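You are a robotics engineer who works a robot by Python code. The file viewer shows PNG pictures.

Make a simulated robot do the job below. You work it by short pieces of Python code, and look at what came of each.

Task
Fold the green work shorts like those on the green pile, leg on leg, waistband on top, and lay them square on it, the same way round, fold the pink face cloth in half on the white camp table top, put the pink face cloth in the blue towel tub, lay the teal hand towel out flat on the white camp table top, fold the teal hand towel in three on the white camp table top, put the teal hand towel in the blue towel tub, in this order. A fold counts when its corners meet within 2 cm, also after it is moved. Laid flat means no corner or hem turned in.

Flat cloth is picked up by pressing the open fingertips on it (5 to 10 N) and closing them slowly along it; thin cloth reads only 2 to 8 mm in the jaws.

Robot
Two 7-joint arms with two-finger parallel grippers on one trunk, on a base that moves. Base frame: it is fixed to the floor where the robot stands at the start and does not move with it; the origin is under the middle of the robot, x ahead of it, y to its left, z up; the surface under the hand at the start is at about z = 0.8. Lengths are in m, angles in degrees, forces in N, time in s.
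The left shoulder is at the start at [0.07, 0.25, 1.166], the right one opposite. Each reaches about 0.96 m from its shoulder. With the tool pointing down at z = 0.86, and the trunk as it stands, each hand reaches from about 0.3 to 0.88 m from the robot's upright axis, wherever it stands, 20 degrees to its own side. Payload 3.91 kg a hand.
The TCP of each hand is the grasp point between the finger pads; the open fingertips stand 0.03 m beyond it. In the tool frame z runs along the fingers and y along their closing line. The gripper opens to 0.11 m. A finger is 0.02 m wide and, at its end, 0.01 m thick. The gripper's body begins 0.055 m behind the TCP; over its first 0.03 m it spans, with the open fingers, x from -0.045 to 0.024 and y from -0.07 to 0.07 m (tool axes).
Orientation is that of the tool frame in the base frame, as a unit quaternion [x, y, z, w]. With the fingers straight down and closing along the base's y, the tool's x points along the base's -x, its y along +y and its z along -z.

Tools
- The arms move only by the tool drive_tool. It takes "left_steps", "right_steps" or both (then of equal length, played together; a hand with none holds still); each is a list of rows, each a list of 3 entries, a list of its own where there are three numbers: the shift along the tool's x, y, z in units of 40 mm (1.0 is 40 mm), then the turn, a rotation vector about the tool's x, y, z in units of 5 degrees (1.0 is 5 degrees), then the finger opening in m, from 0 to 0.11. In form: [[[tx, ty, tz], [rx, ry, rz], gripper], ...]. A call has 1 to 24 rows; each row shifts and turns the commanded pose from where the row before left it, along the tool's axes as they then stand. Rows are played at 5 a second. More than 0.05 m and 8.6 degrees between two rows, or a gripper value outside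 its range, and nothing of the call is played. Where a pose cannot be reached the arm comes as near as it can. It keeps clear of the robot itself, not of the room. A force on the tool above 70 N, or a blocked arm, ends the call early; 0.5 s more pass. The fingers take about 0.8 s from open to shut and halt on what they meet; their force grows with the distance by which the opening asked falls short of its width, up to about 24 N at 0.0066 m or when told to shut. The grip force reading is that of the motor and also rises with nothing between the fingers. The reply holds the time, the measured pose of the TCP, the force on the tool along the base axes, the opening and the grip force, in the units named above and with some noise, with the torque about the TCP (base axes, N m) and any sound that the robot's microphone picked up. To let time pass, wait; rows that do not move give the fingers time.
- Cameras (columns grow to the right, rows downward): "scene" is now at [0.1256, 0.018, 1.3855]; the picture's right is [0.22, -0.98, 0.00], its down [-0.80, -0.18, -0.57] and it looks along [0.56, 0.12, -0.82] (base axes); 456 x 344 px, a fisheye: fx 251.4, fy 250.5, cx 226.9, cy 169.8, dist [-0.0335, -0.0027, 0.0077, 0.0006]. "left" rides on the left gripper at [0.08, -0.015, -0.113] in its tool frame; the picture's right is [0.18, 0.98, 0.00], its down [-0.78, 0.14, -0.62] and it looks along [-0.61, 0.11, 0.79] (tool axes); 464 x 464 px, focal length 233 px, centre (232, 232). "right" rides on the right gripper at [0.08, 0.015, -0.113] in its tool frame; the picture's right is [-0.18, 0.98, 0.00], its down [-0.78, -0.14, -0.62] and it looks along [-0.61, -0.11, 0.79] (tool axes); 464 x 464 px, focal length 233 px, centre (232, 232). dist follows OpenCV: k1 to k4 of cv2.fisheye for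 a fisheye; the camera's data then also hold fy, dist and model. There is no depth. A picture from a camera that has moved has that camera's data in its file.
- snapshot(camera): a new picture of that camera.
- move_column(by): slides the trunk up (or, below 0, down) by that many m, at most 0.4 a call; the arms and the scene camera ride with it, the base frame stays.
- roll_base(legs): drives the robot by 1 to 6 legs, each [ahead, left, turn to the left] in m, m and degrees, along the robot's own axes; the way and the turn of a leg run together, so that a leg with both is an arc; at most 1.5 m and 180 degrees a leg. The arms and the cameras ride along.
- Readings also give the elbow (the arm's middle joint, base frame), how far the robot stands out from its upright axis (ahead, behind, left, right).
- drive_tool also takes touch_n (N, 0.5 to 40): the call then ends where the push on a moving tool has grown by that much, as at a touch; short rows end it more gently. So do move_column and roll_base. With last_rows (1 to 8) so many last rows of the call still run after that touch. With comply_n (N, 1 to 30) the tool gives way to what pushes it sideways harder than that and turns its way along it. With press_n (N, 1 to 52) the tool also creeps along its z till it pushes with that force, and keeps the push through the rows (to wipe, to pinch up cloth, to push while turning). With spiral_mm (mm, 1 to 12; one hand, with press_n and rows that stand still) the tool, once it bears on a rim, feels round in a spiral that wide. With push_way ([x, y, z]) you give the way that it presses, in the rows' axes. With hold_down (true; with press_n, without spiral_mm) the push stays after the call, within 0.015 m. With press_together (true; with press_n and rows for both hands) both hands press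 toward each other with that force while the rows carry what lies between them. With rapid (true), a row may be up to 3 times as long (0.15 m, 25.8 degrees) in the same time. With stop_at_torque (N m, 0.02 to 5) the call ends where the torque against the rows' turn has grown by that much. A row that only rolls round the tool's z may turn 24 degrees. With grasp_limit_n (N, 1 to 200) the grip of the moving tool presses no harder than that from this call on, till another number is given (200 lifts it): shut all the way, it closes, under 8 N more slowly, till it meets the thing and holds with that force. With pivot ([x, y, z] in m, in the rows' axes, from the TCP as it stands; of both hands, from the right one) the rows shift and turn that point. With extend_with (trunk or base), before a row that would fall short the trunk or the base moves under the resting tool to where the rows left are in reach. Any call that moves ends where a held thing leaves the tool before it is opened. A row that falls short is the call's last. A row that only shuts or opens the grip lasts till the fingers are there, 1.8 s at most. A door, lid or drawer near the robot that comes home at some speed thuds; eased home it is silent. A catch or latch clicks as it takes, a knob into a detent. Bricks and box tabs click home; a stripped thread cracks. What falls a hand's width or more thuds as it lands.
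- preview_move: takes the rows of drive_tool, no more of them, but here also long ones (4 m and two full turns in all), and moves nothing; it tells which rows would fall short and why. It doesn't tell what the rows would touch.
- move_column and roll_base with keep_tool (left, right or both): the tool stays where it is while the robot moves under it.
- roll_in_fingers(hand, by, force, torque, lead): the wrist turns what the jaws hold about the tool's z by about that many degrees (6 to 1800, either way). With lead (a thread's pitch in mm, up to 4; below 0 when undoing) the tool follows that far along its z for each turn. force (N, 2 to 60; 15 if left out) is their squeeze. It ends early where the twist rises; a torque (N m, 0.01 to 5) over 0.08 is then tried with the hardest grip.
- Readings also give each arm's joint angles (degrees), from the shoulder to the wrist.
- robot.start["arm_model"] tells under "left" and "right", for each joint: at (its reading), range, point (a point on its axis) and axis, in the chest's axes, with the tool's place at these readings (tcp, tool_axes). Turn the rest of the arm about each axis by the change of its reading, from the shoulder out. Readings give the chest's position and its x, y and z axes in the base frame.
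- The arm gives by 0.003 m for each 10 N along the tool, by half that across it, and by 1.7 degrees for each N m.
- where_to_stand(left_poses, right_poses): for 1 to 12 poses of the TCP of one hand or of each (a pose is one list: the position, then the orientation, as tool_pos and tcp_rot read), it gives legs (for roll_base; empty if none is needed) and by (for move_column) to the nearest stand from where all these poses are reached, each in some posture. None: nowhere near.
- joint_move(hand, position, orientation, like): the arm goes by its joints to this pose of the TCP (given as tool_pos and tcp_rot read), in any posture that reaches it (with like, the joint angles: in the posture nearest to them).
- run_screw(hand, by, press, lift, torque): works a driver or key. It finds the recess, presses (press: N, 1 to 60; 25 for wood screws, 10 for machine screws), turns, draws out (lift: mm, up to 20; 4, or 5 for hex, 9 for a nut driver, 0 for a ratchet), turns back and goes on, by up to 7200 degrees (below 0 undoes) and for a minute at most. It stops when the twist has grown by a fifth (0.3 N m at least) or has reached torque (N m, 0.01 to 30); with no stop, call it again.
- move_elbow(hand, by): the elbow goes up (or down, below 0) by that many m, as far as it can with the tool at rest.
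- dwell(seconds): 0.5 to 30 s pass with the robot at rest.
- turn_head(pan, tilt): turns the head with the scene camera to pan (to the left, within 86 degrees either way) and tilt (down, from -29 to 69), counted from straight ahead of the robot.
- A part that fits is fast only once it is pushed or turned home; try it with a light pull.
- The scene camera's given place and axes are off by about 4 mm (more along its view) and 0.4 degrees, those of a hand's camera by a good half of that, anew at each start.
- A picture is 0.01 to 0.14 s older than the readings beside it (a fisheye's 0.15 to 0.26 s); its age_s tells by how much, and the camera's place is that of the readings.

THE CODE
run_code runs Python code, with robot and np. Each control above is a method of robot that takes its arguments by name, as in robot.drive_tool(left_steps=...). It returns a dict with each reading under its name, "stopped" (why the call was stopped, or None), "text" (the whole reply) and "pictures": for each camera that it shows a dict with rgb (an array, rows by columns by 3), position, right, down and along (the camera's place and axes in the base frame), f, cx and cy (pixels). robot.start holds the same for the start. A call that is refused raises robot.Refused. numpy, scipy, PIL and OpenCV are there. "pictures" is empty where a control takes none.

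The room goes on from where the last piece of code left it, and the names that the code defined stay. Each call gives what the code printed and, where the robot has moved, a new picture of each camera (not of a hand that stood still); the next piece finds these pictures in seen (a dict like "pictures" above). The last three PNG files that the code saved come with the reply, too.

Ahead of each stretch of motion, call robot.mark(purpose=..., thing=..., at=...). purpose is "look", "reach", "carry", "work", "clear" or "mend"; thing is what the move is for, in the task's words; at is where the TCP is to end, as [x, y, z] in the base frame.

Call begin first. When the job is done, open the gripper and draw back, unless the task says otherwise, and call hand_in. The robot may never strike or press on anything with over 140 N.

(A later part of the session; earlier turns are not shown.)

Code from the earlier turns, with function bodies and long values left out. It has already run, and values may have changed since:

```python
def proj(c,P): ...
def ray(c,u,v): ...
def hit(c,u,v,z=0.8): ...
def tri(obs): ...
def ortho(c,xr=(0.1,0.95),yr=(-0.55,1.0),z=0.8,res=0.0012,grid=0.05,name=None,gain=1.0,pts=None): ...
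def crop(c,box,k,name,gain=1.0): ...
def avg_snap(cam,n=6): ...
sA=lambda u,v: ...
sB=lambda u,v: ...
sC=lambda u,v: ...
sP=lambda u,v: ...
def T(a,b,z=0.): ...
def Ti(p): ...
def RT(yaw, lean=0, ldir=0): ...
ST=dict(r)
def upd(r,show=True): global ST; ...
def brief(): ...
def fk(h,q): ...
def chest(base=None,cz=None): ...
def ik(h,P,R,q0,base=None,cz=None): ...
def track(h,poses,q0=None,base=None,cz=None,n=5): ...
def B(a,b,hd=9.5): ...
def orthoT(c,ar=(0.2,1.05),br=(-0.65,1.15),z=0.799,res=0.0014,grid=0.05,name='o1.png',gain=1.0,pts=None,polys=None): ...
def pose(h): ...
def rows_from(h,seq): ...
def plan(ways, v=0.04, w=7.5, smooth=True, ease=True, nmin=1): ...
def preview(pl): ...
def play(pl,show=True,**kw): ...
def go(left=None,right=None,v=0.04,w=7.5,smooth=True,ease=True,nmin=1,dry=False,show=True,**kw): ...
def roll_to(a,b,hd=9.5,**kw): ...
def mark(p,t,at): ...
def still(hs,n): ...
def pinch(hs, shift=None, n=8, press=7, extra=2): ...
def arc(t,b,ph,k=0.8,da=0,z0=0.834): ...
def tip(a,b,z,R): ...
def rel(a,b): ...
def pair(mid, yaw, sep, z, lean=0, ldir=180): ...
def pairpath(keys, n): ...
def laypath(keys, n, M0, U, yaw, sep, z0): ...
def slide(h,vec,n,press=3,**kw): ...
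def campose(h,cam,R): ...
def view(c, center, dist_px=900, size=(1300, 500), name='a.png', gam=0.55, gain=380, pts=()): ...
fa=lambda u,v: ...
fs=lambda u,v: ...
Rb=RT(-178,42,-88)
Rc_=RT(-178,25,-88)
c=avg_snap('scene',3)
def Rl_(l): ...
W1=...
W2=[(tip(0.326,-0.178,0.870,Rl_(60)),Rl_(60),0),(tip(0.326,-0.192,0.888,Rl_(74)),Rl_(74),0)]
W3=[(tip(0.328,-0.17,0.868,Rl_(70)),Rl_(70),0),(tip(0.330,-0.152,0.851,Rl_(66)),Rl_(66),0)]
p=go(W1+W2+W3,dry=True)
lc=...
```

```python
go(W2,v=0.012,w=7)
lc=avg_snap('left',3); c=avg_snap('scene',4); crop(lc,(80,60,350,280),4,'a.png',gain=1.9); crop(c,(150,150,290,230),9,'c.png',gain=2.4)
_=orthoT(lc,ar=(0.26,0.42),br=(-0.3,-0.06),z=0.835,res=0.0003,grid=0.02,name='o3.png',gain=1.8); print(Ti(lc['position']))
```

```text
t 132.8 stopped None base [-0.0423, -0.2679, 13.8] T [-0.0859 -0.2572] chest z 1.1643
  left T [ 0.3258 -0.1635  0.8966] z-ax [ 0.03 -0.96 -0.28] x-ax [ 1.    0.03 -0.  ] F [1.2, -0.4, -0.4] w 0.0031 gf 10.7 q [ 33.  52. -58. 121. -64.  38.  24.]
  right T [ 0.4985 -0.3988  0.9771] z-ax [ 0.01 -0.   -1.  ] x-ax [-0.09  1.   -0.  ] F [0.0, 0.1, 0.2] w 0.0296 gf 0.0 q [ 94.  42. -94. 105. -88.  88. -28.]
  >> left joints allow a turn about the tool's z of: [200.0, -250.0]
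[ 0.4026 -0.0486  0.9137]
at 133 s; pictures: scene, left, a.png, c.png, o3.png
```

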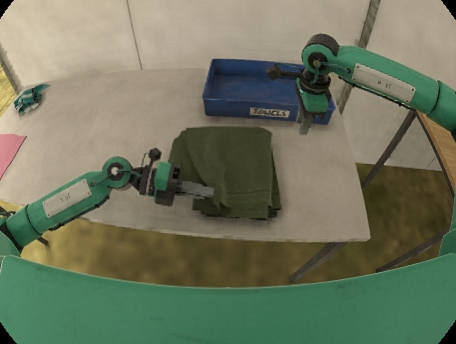

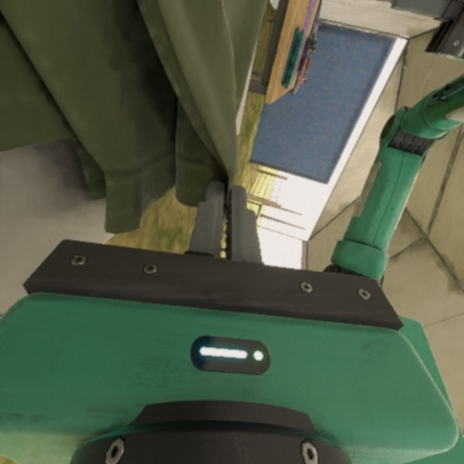

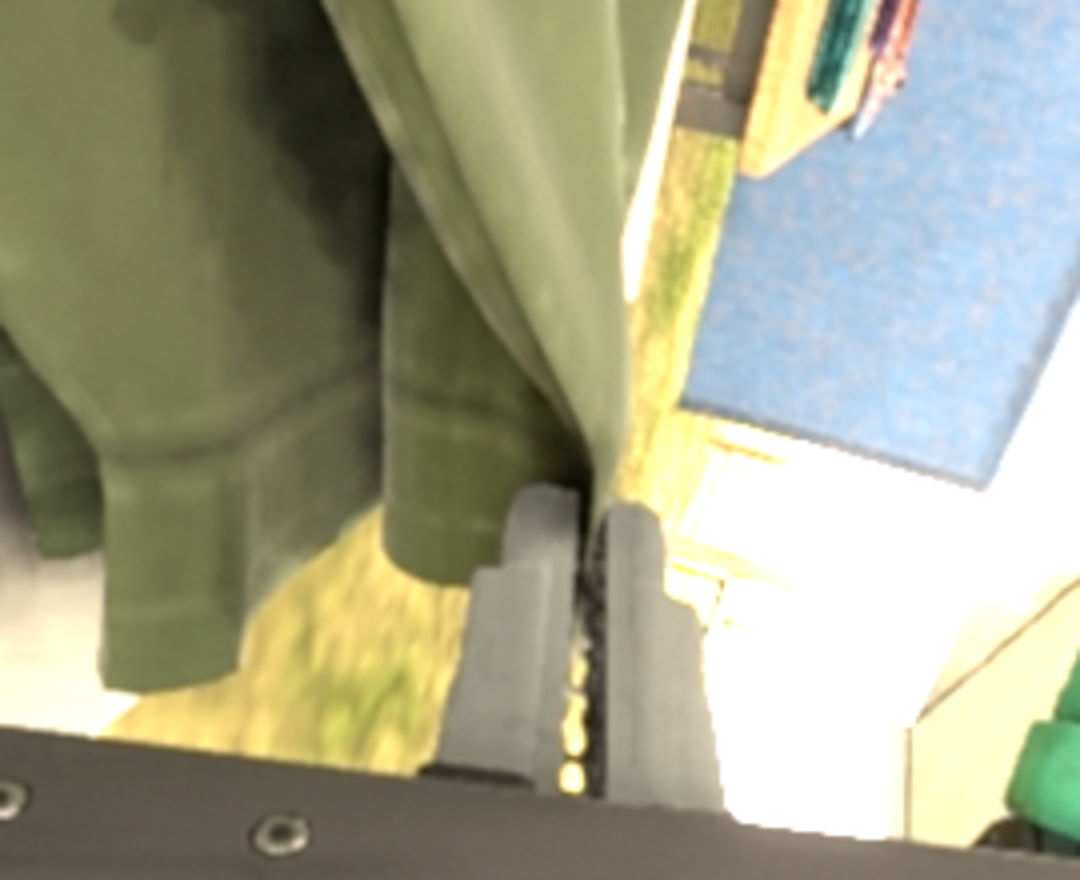

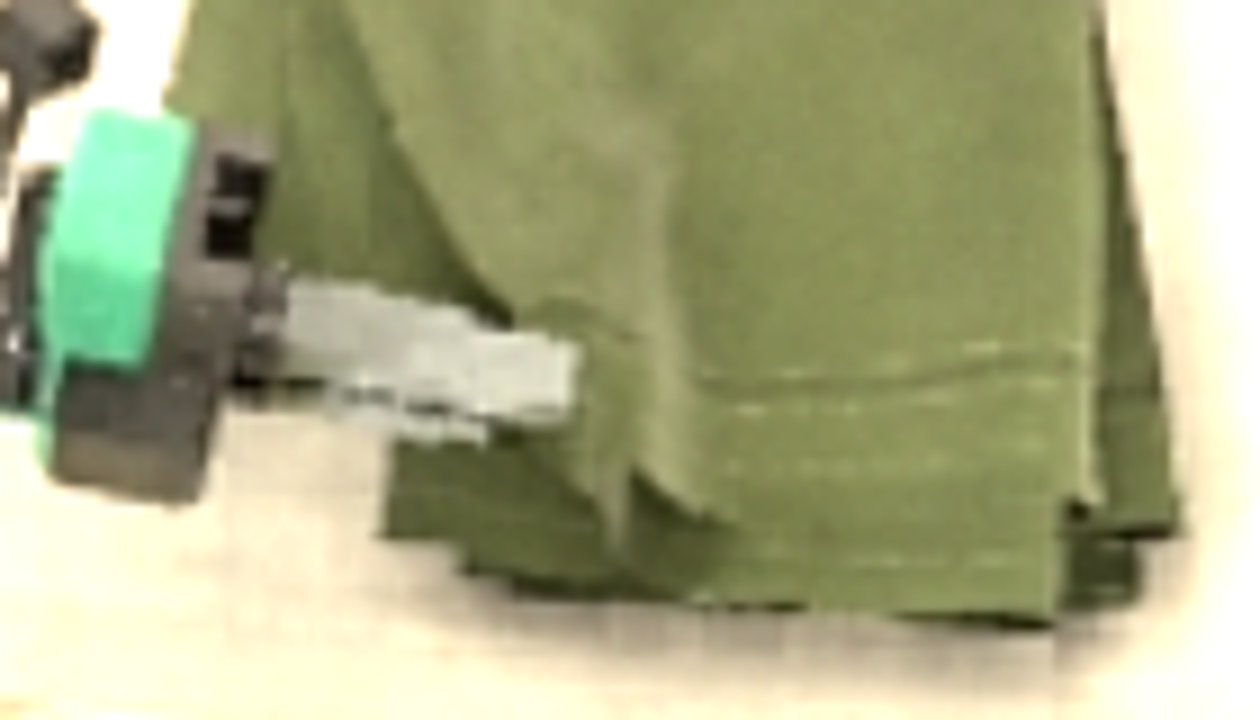

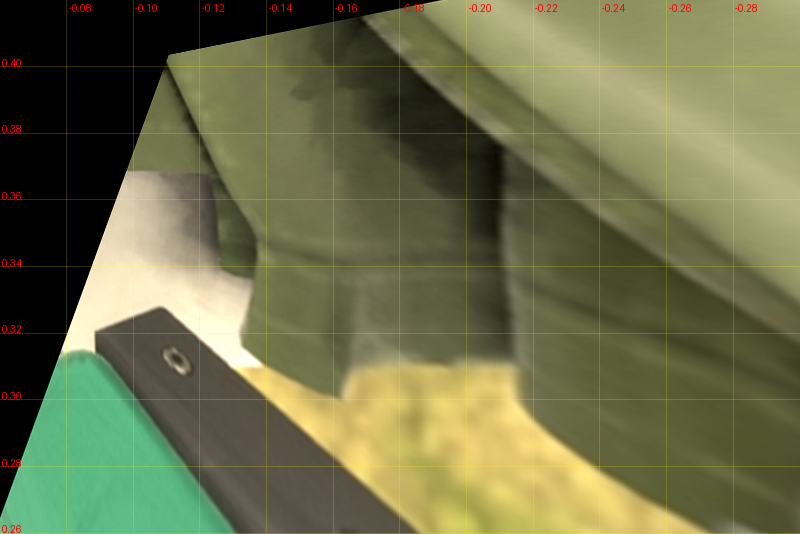

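```python
W3=[(tip(0.328,-0.174,0.868,Rl_(71)),Rl_(71),0),(tip(0.329,-0.157,0.852,Rl_(67)),Rl_(67),0)]
go(W3,v=0.011,w=6)
mark('clear','green work shorts',T(0.335,-0.12,0.925))
go([(tip(0.329,-0.158,0.854,Rl_(67)),Rl_(67),0.014),(tip(0.329,-0.125,0.857,Rl_(67)),Rl_(67),0.018),(tip(0.33,-0.112,0.875,Rl_(45)),Rl_(45),0.025),(T(0.335,-0.12,0.925),RT(-178),0.05)],v=0.014,w=7,ease=False)
lc=avg_snap('left',5); c=avg_snap('scene',3)
crop(lc,(100,60,400,240),4,'a.png',gain=1.9); crop(c,(150,150,290,230),9,'c.png',gain=2.4)
_=orthoT(lc,ar=(0.26,0.42),br=(-0.38,-0.02),z=0.842,res=0.0003,grid=0.02,name='o3.png',gain=1.8); print(Ti(lc['position']))
```

```text
t 134.6 stopped None base [-0.0423, -0.2679, 13.8] T [-0.0859 -0.2572] chest z 1.1643
  left T [ 0.3284 -0.1294  0.8636] z-ax [ 0.03 -0.92 -0.39] x-ax [ 1.    0.03 -0.  ] F [1.5, -0.8, -0.5] w 0.0031 gf 11.2 q [ 33.  56. -60. 119. -67.  40.  24.]
  right T [ 0.4985 -0.3988  0.977 ] z-ax [ 0.01 -0.   -1.  ] x-ax [-0.09  1.   -0.  ] F [0.0, 0.2, 0.3] w 0.0296 gf 0.1 q [ 94.  42. -94. 105. -88.  88. -28.]
  >> left joints allow a turn about the tool's z of: [200.0, -240.0]
t 138.2 stopped None base [-0.0423, -0.2679, 13.8] T [-0.0859 -0.2572] chest z 1.1636
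  left T [ 0.3351 -0.1201  0.9245] z-ax [ 0. -0. -1.] x-ax [1.   0.04 0.  ] F [1.3, -0.1, -0.4] w 0.0499 gf 0.0 q [  71.   37.  -78.  126. -102.   99.   84.]
  right T [ 0.4987 -0.3988  0.977 ] z-ax [ 0.01 -0.   -1.  ] x-ax [-0.09  1.   -0.  ] F [-0.1, 0.2, 0.3] w 0.0296 gf 0.0 q [ 94.  42. -94. 105. -88.  88. -27.]
  >> left joints allow a turn about the tool's z of: [260.0, -90.0]
[ 0.4145 -0.1024  1.0378]
at 138 s; pictures: scene, left, a.png, c.png, o3.png
```

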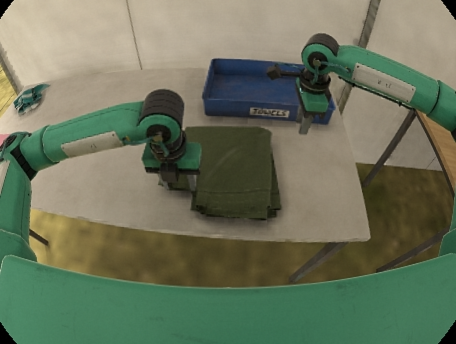

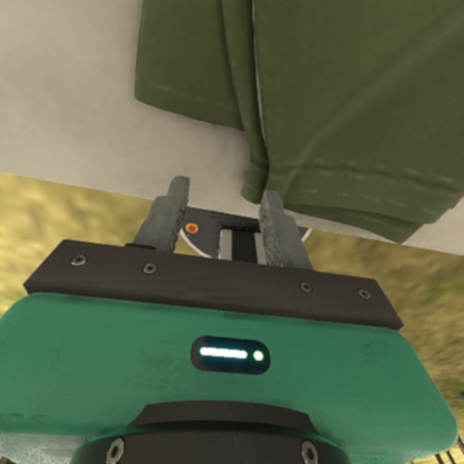

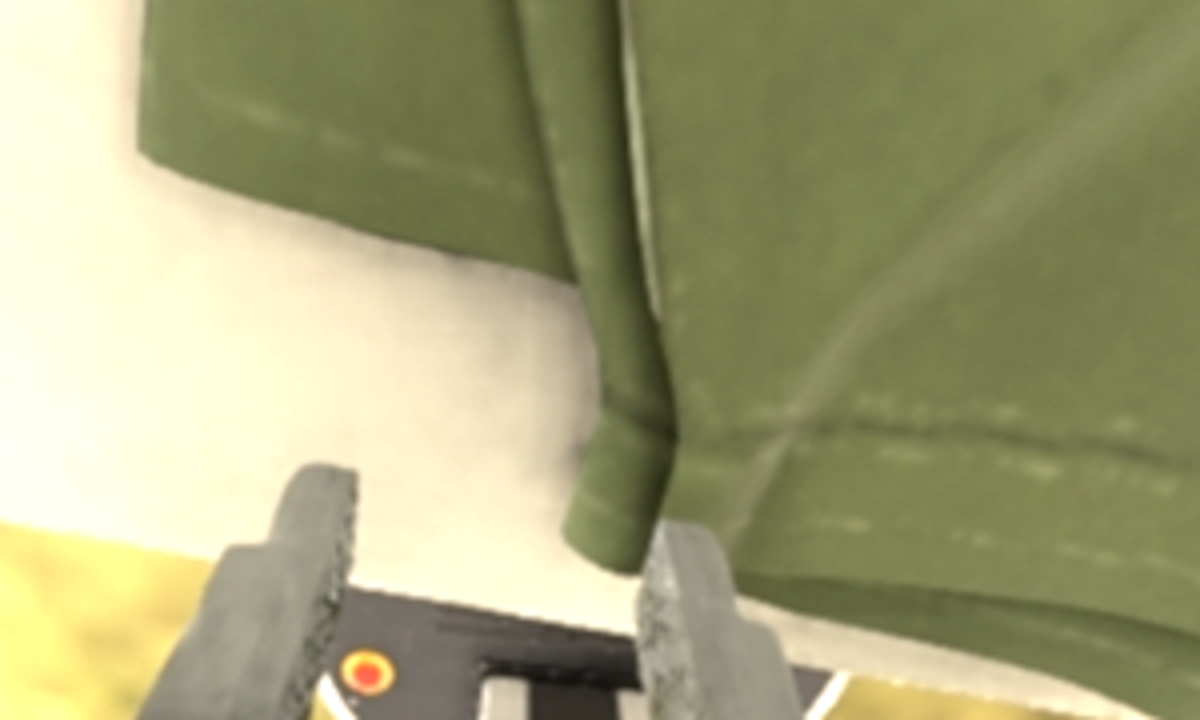

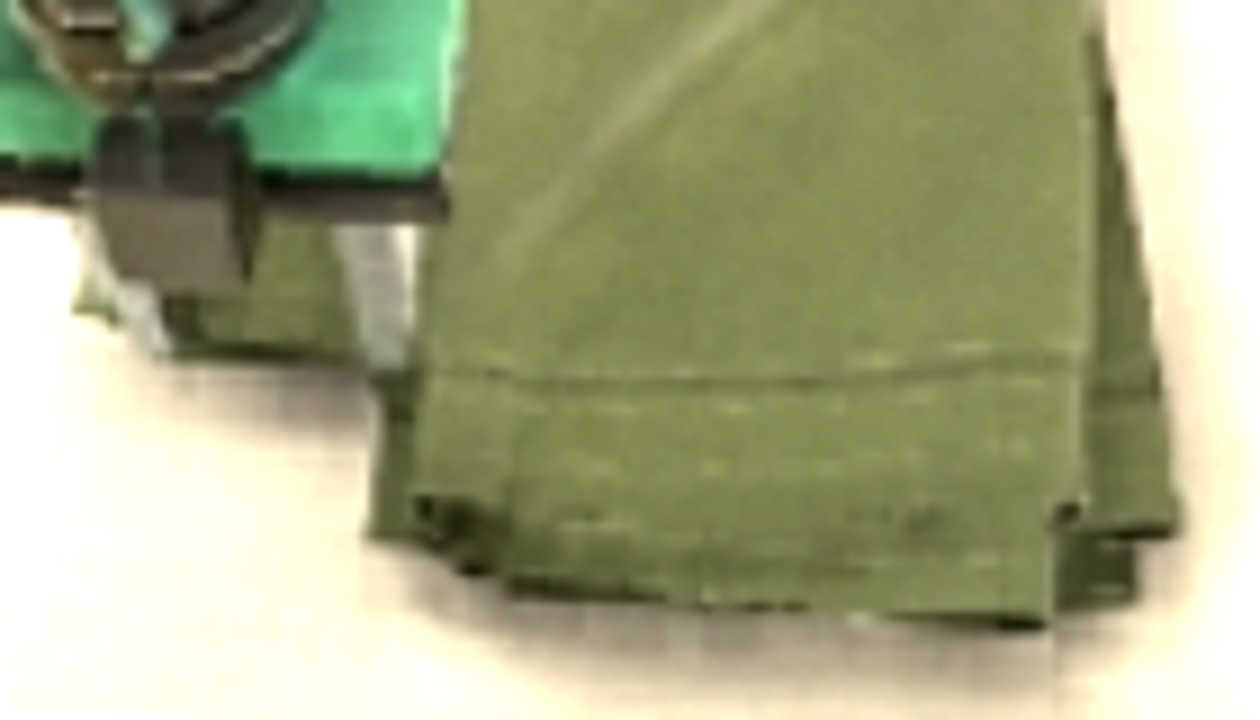

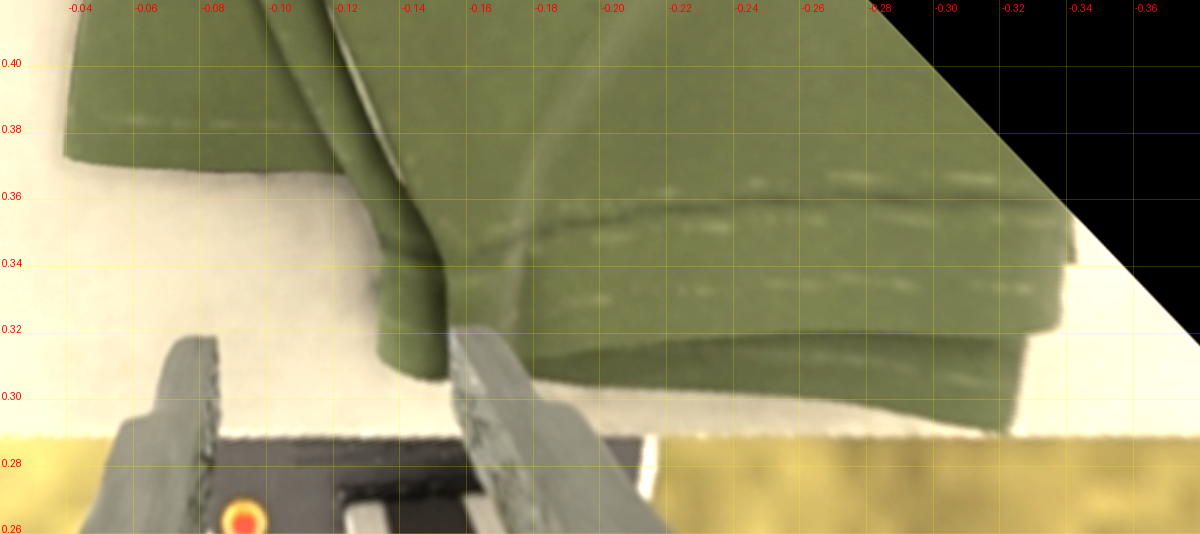

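```python
print('inner corner',[(Ti(p),e) for p,e in [tri([(lc,404,243),(c,150+1045/9-.5,150+630/9-.5)])]])
def Rr_(l,y=2): return RT(y,l,y+90)
W=[(T(0.40,-0.42,0.945),RT(-45,15,92),0.03),(T(0.305,-0.42,0.90),Rr_(48),0.03),(tip(0.297,-0.365,0.843,Rr_(60)),Rr_(60),0.03)]
p=go(right=W,dry=True)
if 'every row' in p['text']:
    mark('mend','green work shorts',T(0.298,-0.335,0.85))
    go(right=W,v=0.028)
    rc=avg_snap('right',5); c=avg_snap('scene',3); crop(rc,(60,40,400,280),3.6,'a.png',gain=1.8); crop(c,(170,160,330,250),8,'c.png',gain=2.2); print(Ti(rc['position']))
```

```text
inner corner [(array([ 0.286 , -0.3287,  0.8357]), [array([-3.9,  0.4]), array([ 1.1, -1.1])])]
rows 16 every row is in reach
t 142.0 stopped None base [-0.0423, -0.2679, 13.8] T [-0.0859 -0.2572] chest z 1.1629
  left T [ 0.3346 -0.1202  0.9247] z-ax [ 0.01 -0.   -1.  ] x-ax [1.   0.04 0.01] F [1.2, -0.2, -0.3] w 0.0499 gf 0.1 q [  71.   37.  -78.  126. -102.   99.   84.]
  right T [ 0.2977 -0.3905  0.8577] z-ax [-0.03  0.87 -0.5 ] x-ax [-1.   -0.03 -0.  ] F [0.1, -0.1, 0.6] w 0.0296 gf 0.1 q [  56.   72.  -92.  129.  -63.   25. -159.]
  >> right joints allow a turn about the tool's z of: [360.0, -10.0]
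[ 0.2199 -0.4839  0.9262]
at 142 s; pictures: scene, right, a.png, c.png
```

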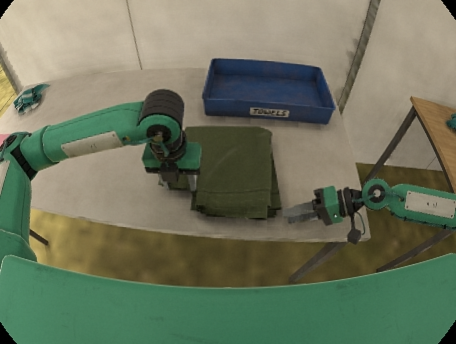

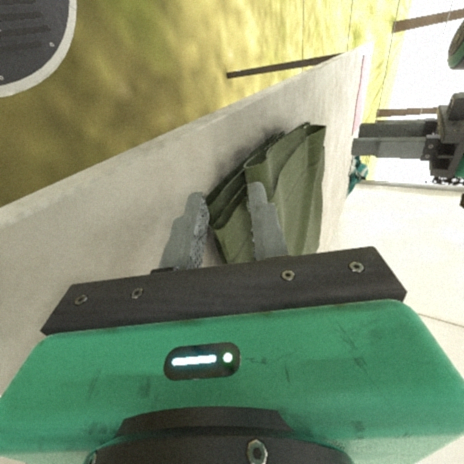

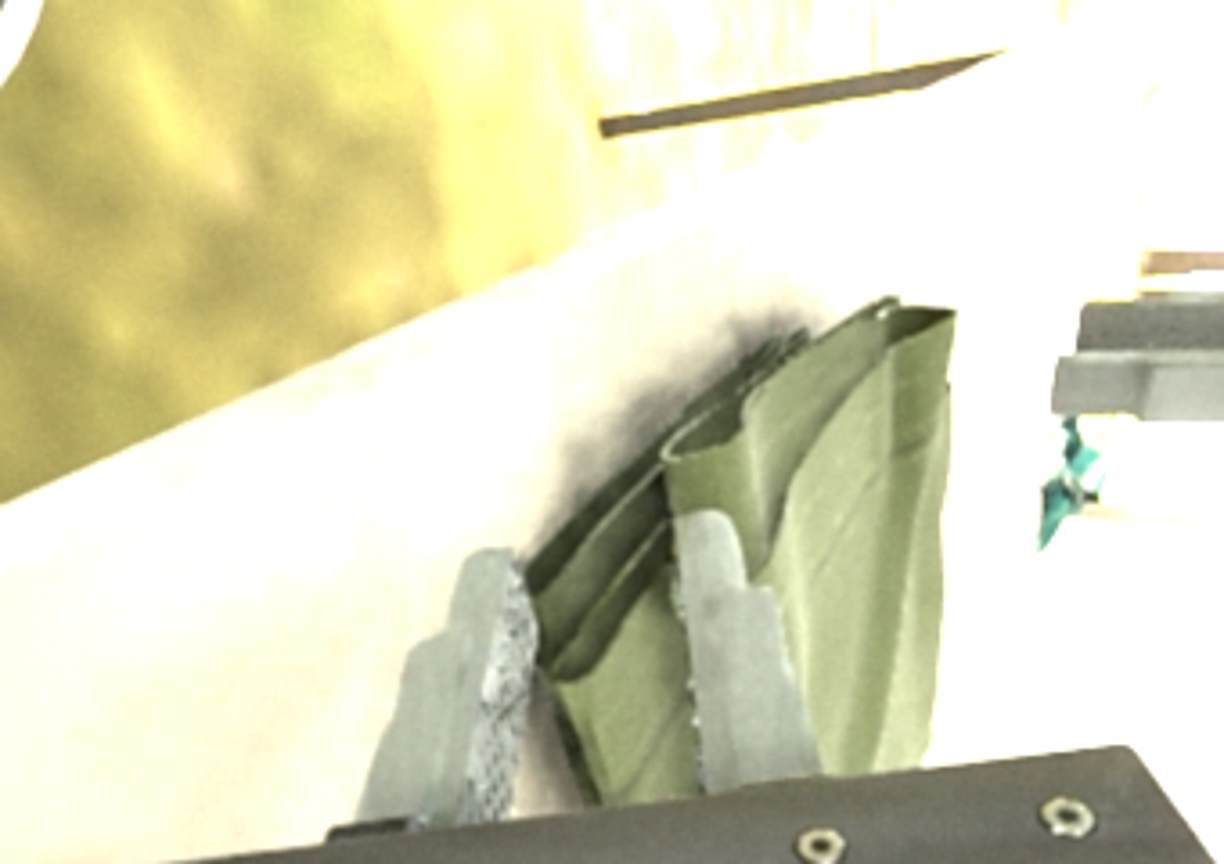

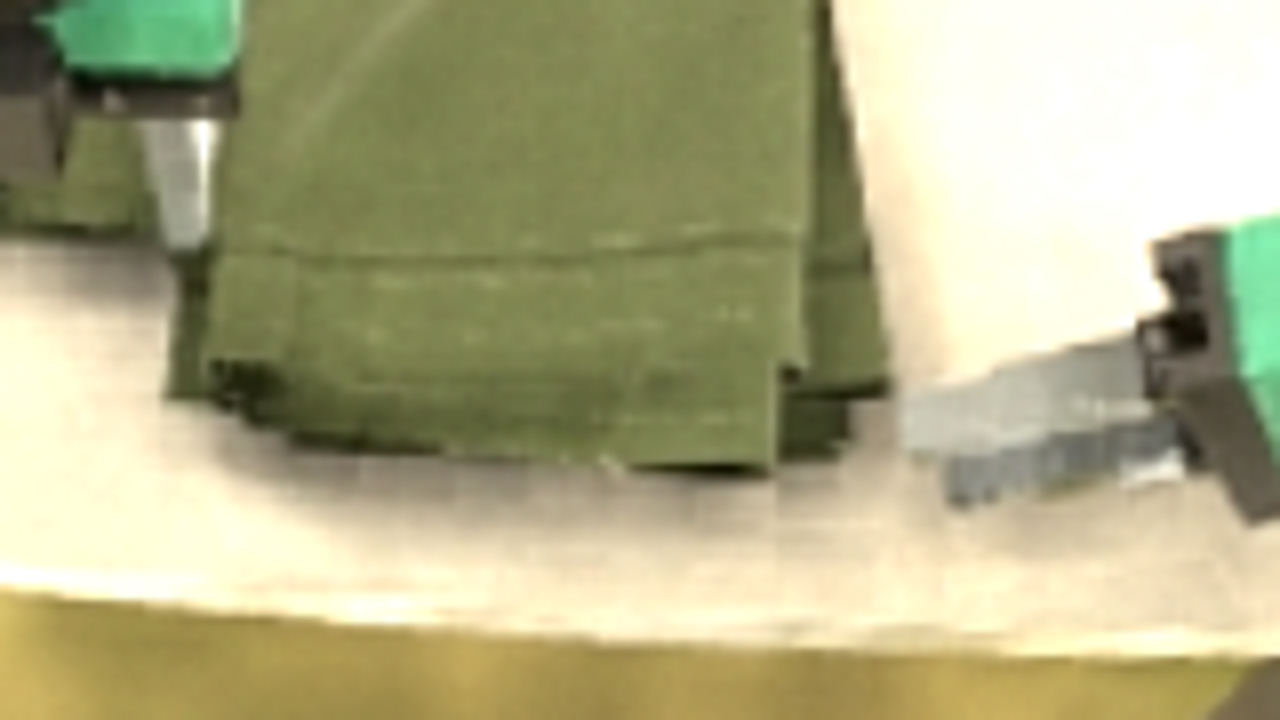

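```python
p,e=tri([(rc,60+667/3.6-.5,40+457/3.6-.5),(lc,404,243)]); print(Ti(p),e)
p2,e=tri([(rc,60+667/3.6-.5,40+457/3.6-.5),(c,170+775/8-.5,160+472/8-.5)]); print(Ti(p2),e)
p3,e=tri([(rc,60+525/3.6-.5,40+590/3.6-.5),(c,170+852/8-.5,160+450/8-.5)]); print('pile low corner',Ti(p3),e)
q=Ti(p); zt=float(np.clip(q[2],0.832,0.842))
W=[(tip(0.297,-0.335,zt+0.003,Rr_(60)),Rr_(60),0.028),(tip(0.297,-0.305,zt,Rr_(60)),Rr_(60),0.028)]
go(right=W,v=0.012)
rc=avg_snap('right',3); crop(rc,(130,100,350,260),4,'b.png',gain=1.6)
```

```text
[ 0.2882 -0.3314  0.8369] [array([-0., -0.]), array([ 0., -0.])]
[ 0.2876 -0.3287  0.8346] [array([-1. , -2.3]), array([ 0.2, -0.8])]
pile low corner [ 0.3082 -0.357   0.8095] [array([-1.3, -2.7]), array([ 0.3, -0.9])]
t 143.6 stopped None base [-0.0423, -0.2679, 13.8] T [-0.0859 -0.2572] chest z 1.1624
  left T [ 0.3348 -0.12    0.9246] z-ax [ 0.01 -0.   -1.  ] x-ax [1.   0.04 0.01] F [1.0, -0.1, -0.2] w 0.0499 gf 0.1 q [  71.   37.  -78.  126. -102.   99.   84.]
  right T [ 0.2979 -0.3314  0.8514] z-ax [-0.04  0.87 -0.5 ] x-ax [-1.   -0.04 -0.  ] F [0.2, 0.0, 0.1] w 0.0296 gf 0.0 q [  63.   62. -100.  129.  -79.   19. -139.]
  >> right joints allow a turn about the tool's z of: [360.0, -30.0]
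at 144 s; pictures: scene, right, b.png
```

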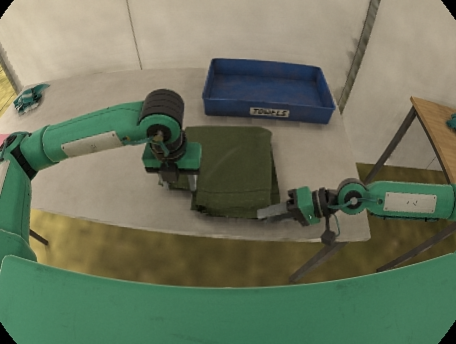

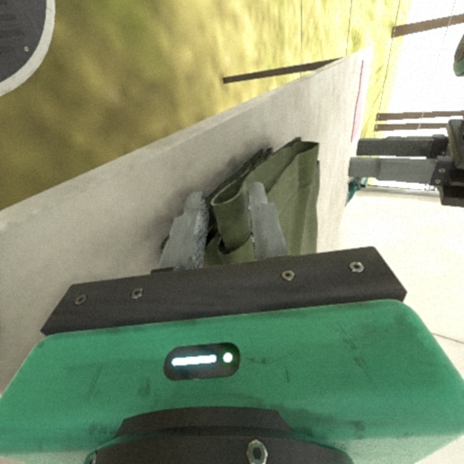

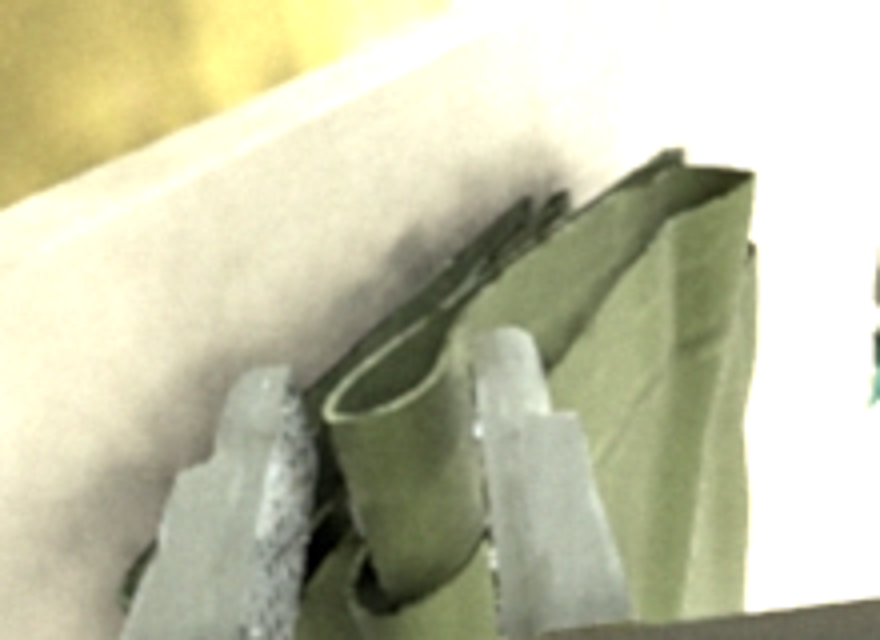

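```python
go(right=[(tip(0.297,-0.305,0.840,Rr_(60)),Rr_(60),0.0)],nmin=3,ease=False,show=False)
r=upd(robot.drive_tool(**still(('right',),2)))
mark('mend','green work shorts',T(0.298,-0.36,0.855))
go(right=[(tip(0.298,-0.331,0.841,Rr_(60)),Rr_(60),0.0)],v=0.007)
lc=avg_snap('left',4); c=avg_snap('scene',4); rc=avg_snap('right',3)
crop(rc,(130,100,350,260),4,'b.png',gain=1.6); crop(c,(150,150,290,230),9,'c.png',gain=2.4)
_=orthoT(lc,ar=(0.26,0.42),br=(-0.38,-0.02),z=0.842,res=0.0003,grid=0.02,name='o3.png',gain=1.8)
```

```text
t 145.5 stopped None base [-0.0423, -0.2679, 13.8] T [-0.0859 -0.2572] chest z 1.1624
  left T [ 0.3347 -0.1201  0.9246] z-ax [ 0.01 -0.   -1.  ] x-ax [1.   0.04 0.01] F [0.7, -0.1, -0.5] w 0.0499 gf 0.2 q [  71.   37.  -78.  126. -102.   99.   84.]
  right T [ 0.2979 -0.3311  0.8553] z-ax [-0.03  0.87 -0.5 ] x-ax [-1.   -0.03  0.  ] F [0.2, 0.2, 0.1] w 0.0035 gf 24.0 q [  64.   62. -100.  130.  -81.   18. -137.]
  >> right joints allow a turn about the tool's z of: [360.0, -30.0]
t 147.0 stopped None base [-0.0423, -0.2679, 13.8] T [-0.0859 -0.2572] chest z 1.1624
  left T [ 0.3347 -0.1201  0.9246] z-ax [ 0.01 -0.   -1.  ] x-ax [1.   0.04 0.01] F [1.0, -0.3, -0.3] w 0.0499 gf 0.1 q [  71.   37.  -78.  126. -102.   99.   84.]
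  right T [ 0.2988 -0.3566  0.8557] z-ax [-0.03  0.87 -0.5 ] x-ax [-1.   -0.03  0.  ] F [0.2, 0.9, 0.1] w 0.0035 gf 24.4 q [  61.   66.  -97.  130.  -72.   21. -147.]
  >> right joints allow a turn about the tool's z of: [360.0, -20.0]
at 147 s; pictures: scene, right, b.png, c.png, o3.png
```

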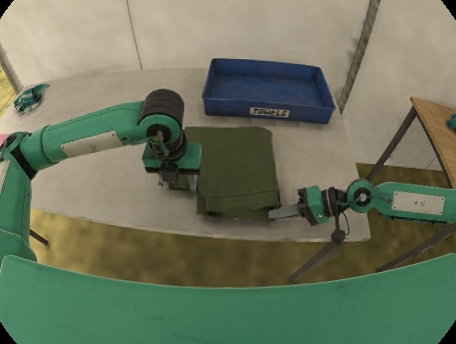

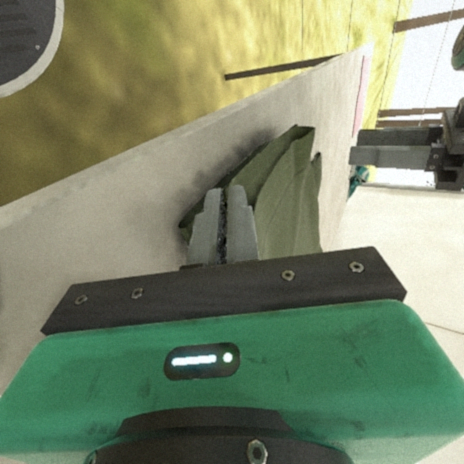

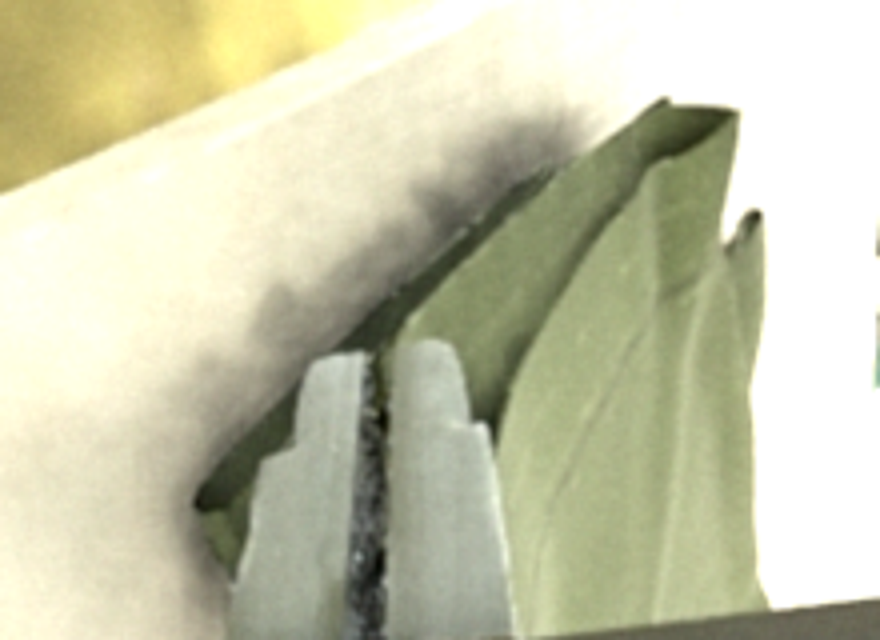

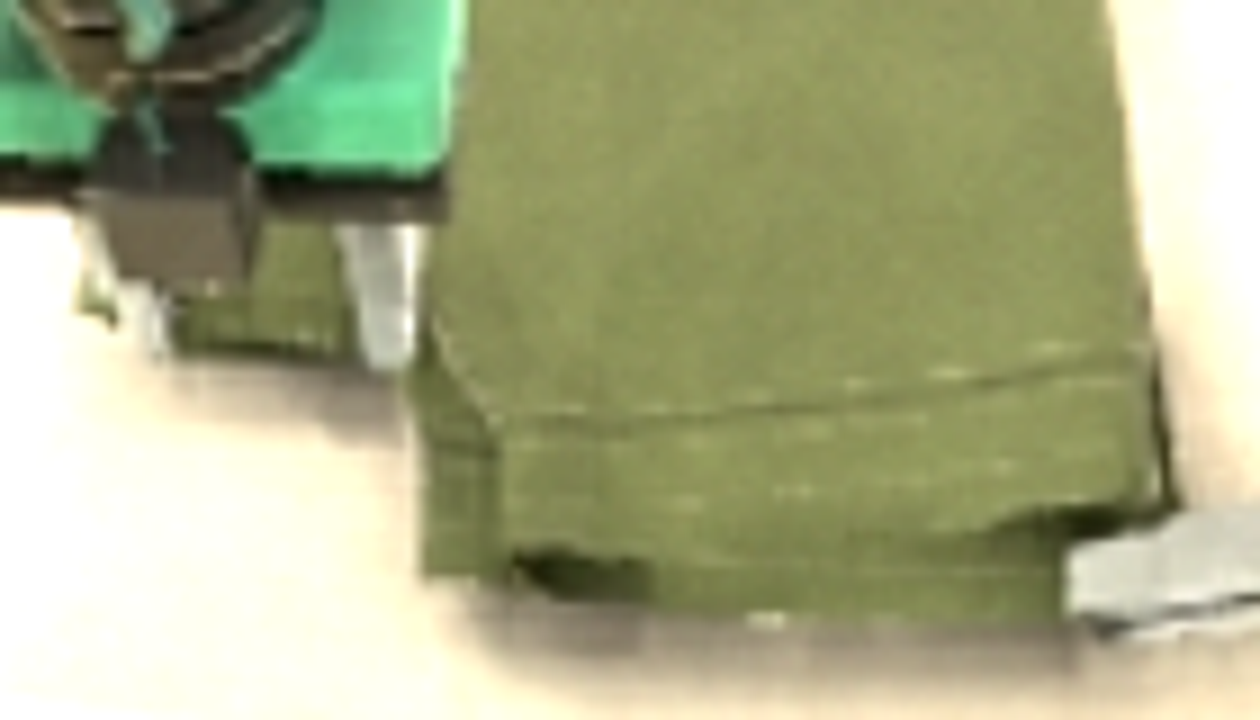

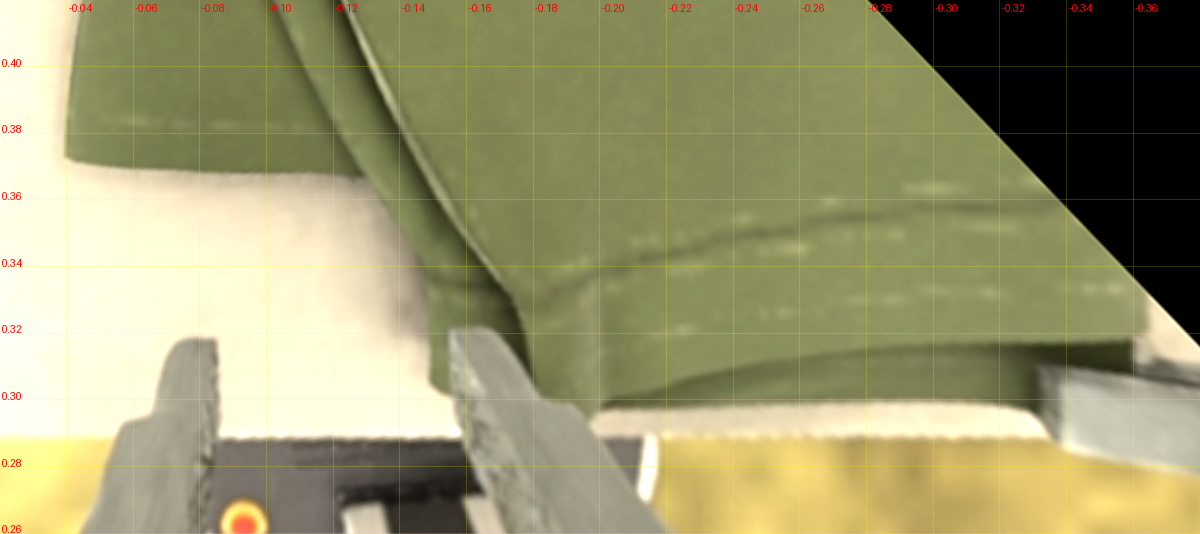

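```python
mark('mend','green work shorts',T(0.306,-0.165,0.866))
go([(tip(0.32,-0.128,0.885,Rl_(25)),Rl_(25),0.04),(tip(0.306,-0.15,0.862,Rl_(54)),Rl_(54),0.03)],v=0.016,w=7)
lc2=avg_snap('left',4); c=avg_snap('scene',4); rc=avg_snap('right',4)
crop(lc2,(130,80,370,260),4,'a.png',gain=1.9); crop(rc,(230,90,370,200),7,'b.png',gain=1.5); crop(c,(150,150,290,230),9,'c.png',gain=2.4)
```

```text
t 149.7 stopped None base [-0.0423, -0.2679, 13.8] T [-0.0859 -0.2572] chest z 1.1636
  left T [ 0.305  -0.1249  0.8799] z-ax [ 0.02 -0.81 -0.59] x-ax [ 1.    0.03 -0.  ] F [1.0, -0.3, -0.5] w 0.0308 gf 0.1 q [ 41.  59. -65. 128. -85.  45.  46.]
  right T [ 0.2984 -0.3564  0.8561] z-ax [-0.03  0.87 -0.5 ] x-ax [-1.   -0.03  0.  ] F [0.4, 0.8, 0.1] w 0.0035 gf 24.2 q [  60.   66.  -97.  129.  -72.   21. -148.]
  >> left joints allow a turn about the tool's z of: [220.0, -120.0]
at 150 s; pictures: scene, left, a.png, b.png, c.png
```

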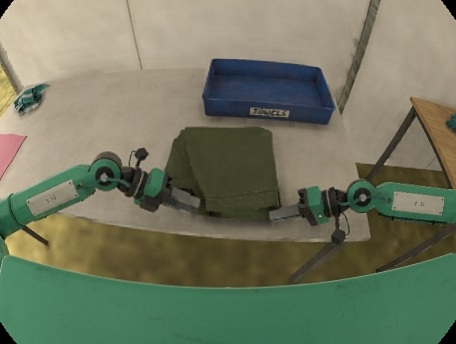

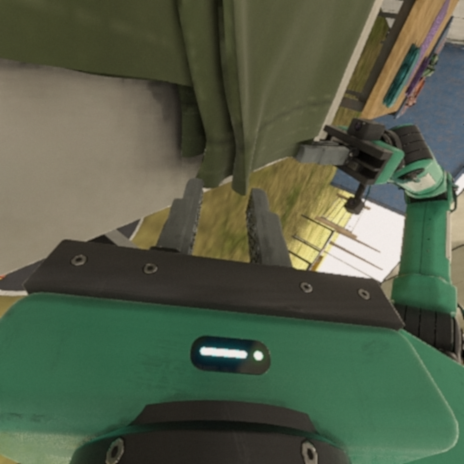

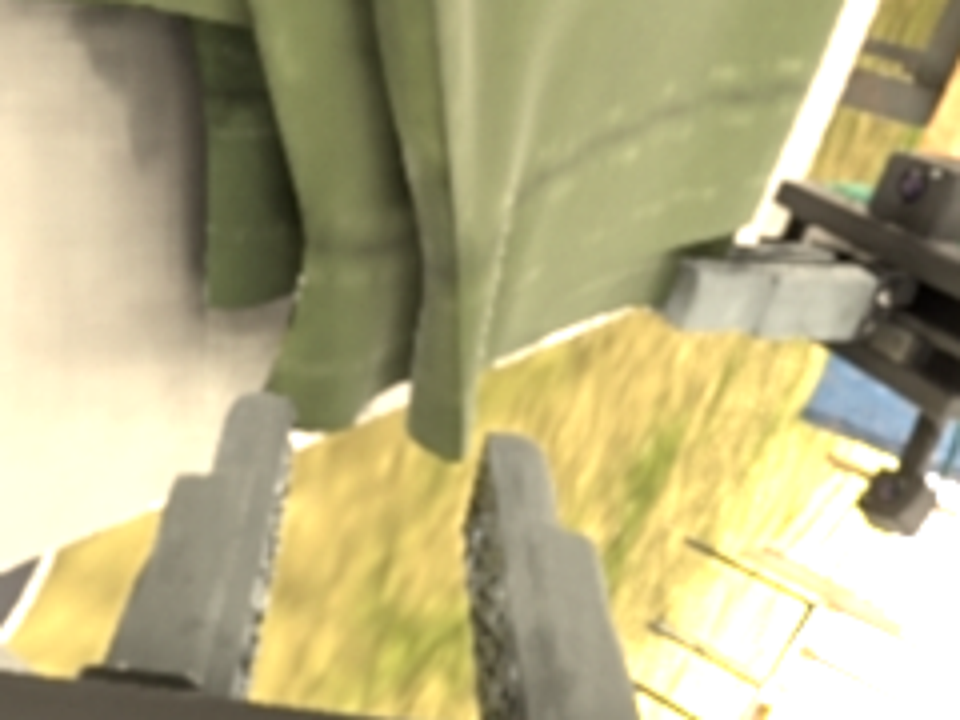

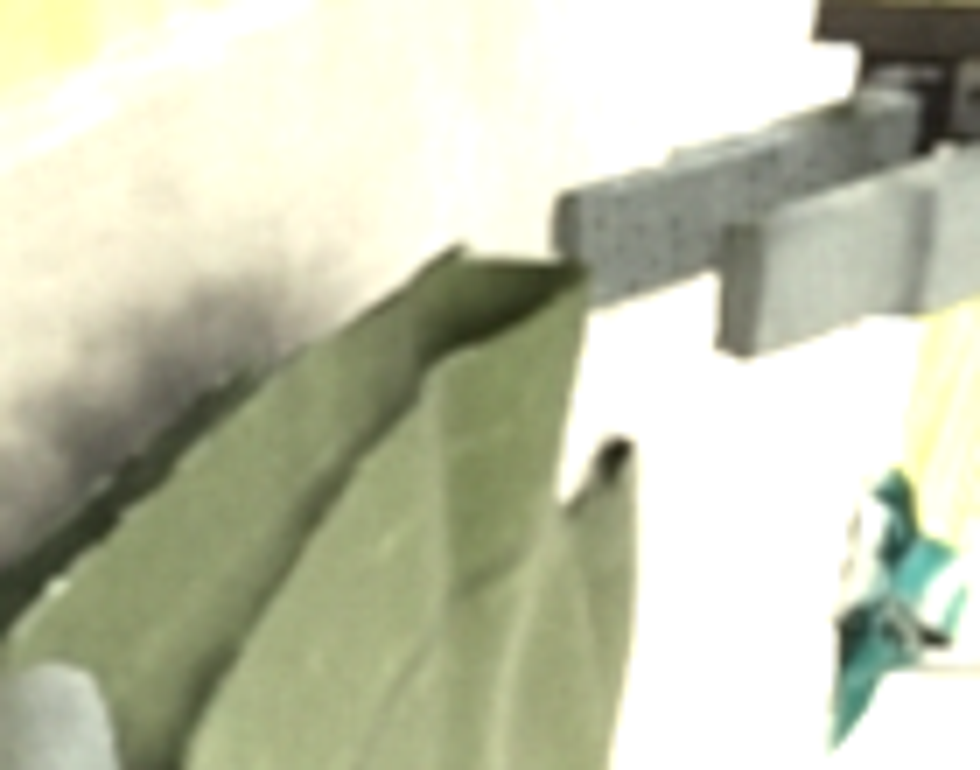

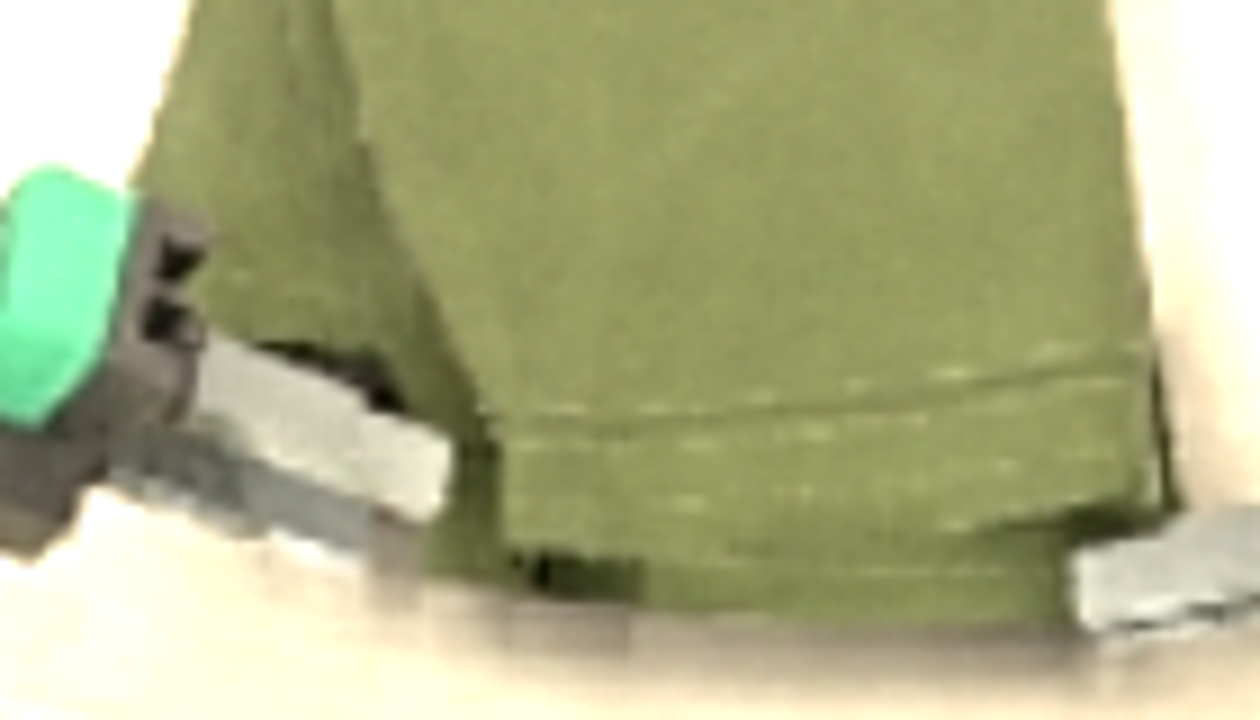

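```python
A=lambda u,v:(lc2,130+u/4-.5,80+v/4-.5); Bq=lambda u,v:(rc,230+u/7-.5,90+v/7-.5); Cq=lambda u,v:(c,150+u/9-.5,150+v/9-.5)
for n,o in dict(L4seam=[A(460,462),Bq(588,265)],L4bulge=[A(410,435),Bq(465,258)],L3top=[A(335,432),Bq(462,243)],L3out=[A(265,390),Cq(420,578)]).items():
    p,e=tri(o); print(n,Ti(p),e)
```

```text
L4seam [ 0.2942 -0.1792  0.8562] [array([-0.2,  1.6]), array([-0.6,  1.3])]
L4bulge [ 0.2909 -0.1857  0.8392] [array([-0.2,  1.5]), array([-0.5,  1.3])]
L3top [ 0.2936 -0.1669  0.8325] [array([-0.2,  2. ]), array([-0.5,  1.5])]
L3out [ 0.2972 -0.1582  0.817 ] [array([-3.3,  3.6]), array([ 1.1, -1.1])]
at 150 s; pictures: none, as the robot has not moved
```

```python
go([(tip(0.304,-0.175,0.856,Rl_(48)),Rl_(48),0.028),(tip(0.304,-0.196,0.851,Rl_(46)),Rl_(46),0.027)],v=0.012,show=False)
lc=avg_snap('left',2); crop(lc,(130,80,370,260),4,'b.png',gain=1.9)
go([(pose('left')[0],None,0.0)],nmin=3,ease=False,show=False)
r=upd(robot.drive_tool(**still(('left',),2)))
r=upd(robot.drive_tool(**still(('right',),3),grasp_limit_n=2))
lc=avg_snap('left',2); crop(lc,(130,80,370,260),4,'a.png',gain=1.9)
```

```text
t 153.2 stopped None base [-0.0423, -0.2679, 13.8] T [-0.0859 -0.2572] chest z 1.1636
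  left T [ 0.3037 -0.1737  0.8722] z-ax [ 0.02 -0.72 -0.7 ] x-ax [ 1.    0.04 -0.01] F [1.1, 0.0, -0.2] w 0.0031 gf 23.7 q [  46.   49.  -69.  129. -102.   53.   65.]
  right T [ 0.2985 -0.3566  0.8561] z-ax [-0.03  0.87 -0.5 ] x-ax [-1.   -0.03  0.  ] F [0.2, 0.7, 0.1] w 0.0035 gf 23.9 q [  60.   66.  -97.  129.  -72.   21. -147.]
  >> left joints allow a turn about the tool's z of: [240.0, -110.0]
t 153.9 stopped None base [-0.0423, -0.2679, 13.8] T [-0.0859 -0.2572] chest z 1.1636
  left T [ 0.3036 -0.1737  0.8722] z-ax [ 0.02 -0.72 -0.7 ] x-ax [ 1.    0.04 -0.01] F [1.2, 0.1, -0.5] w 0.0031 gf 24.1 q [  46.   49.  -69.  129. -102.   53.   65.]
  right T [ 0.2988 -0.3566  0.8558] z-ax [-0.03  0.87 -0.5 ] x-ax [-1.   -0.03  0.  ] F [0.0, 0.4, 0.1] w 0.0039 gf 3.3 q [  60.   66.  -97.  129.  -72.   21. -148.]
  >> right joints allow a turn about the tool's z of: [360.0, -20.0]
at 154 s; pictures: scene, left, b.png, a.png
```

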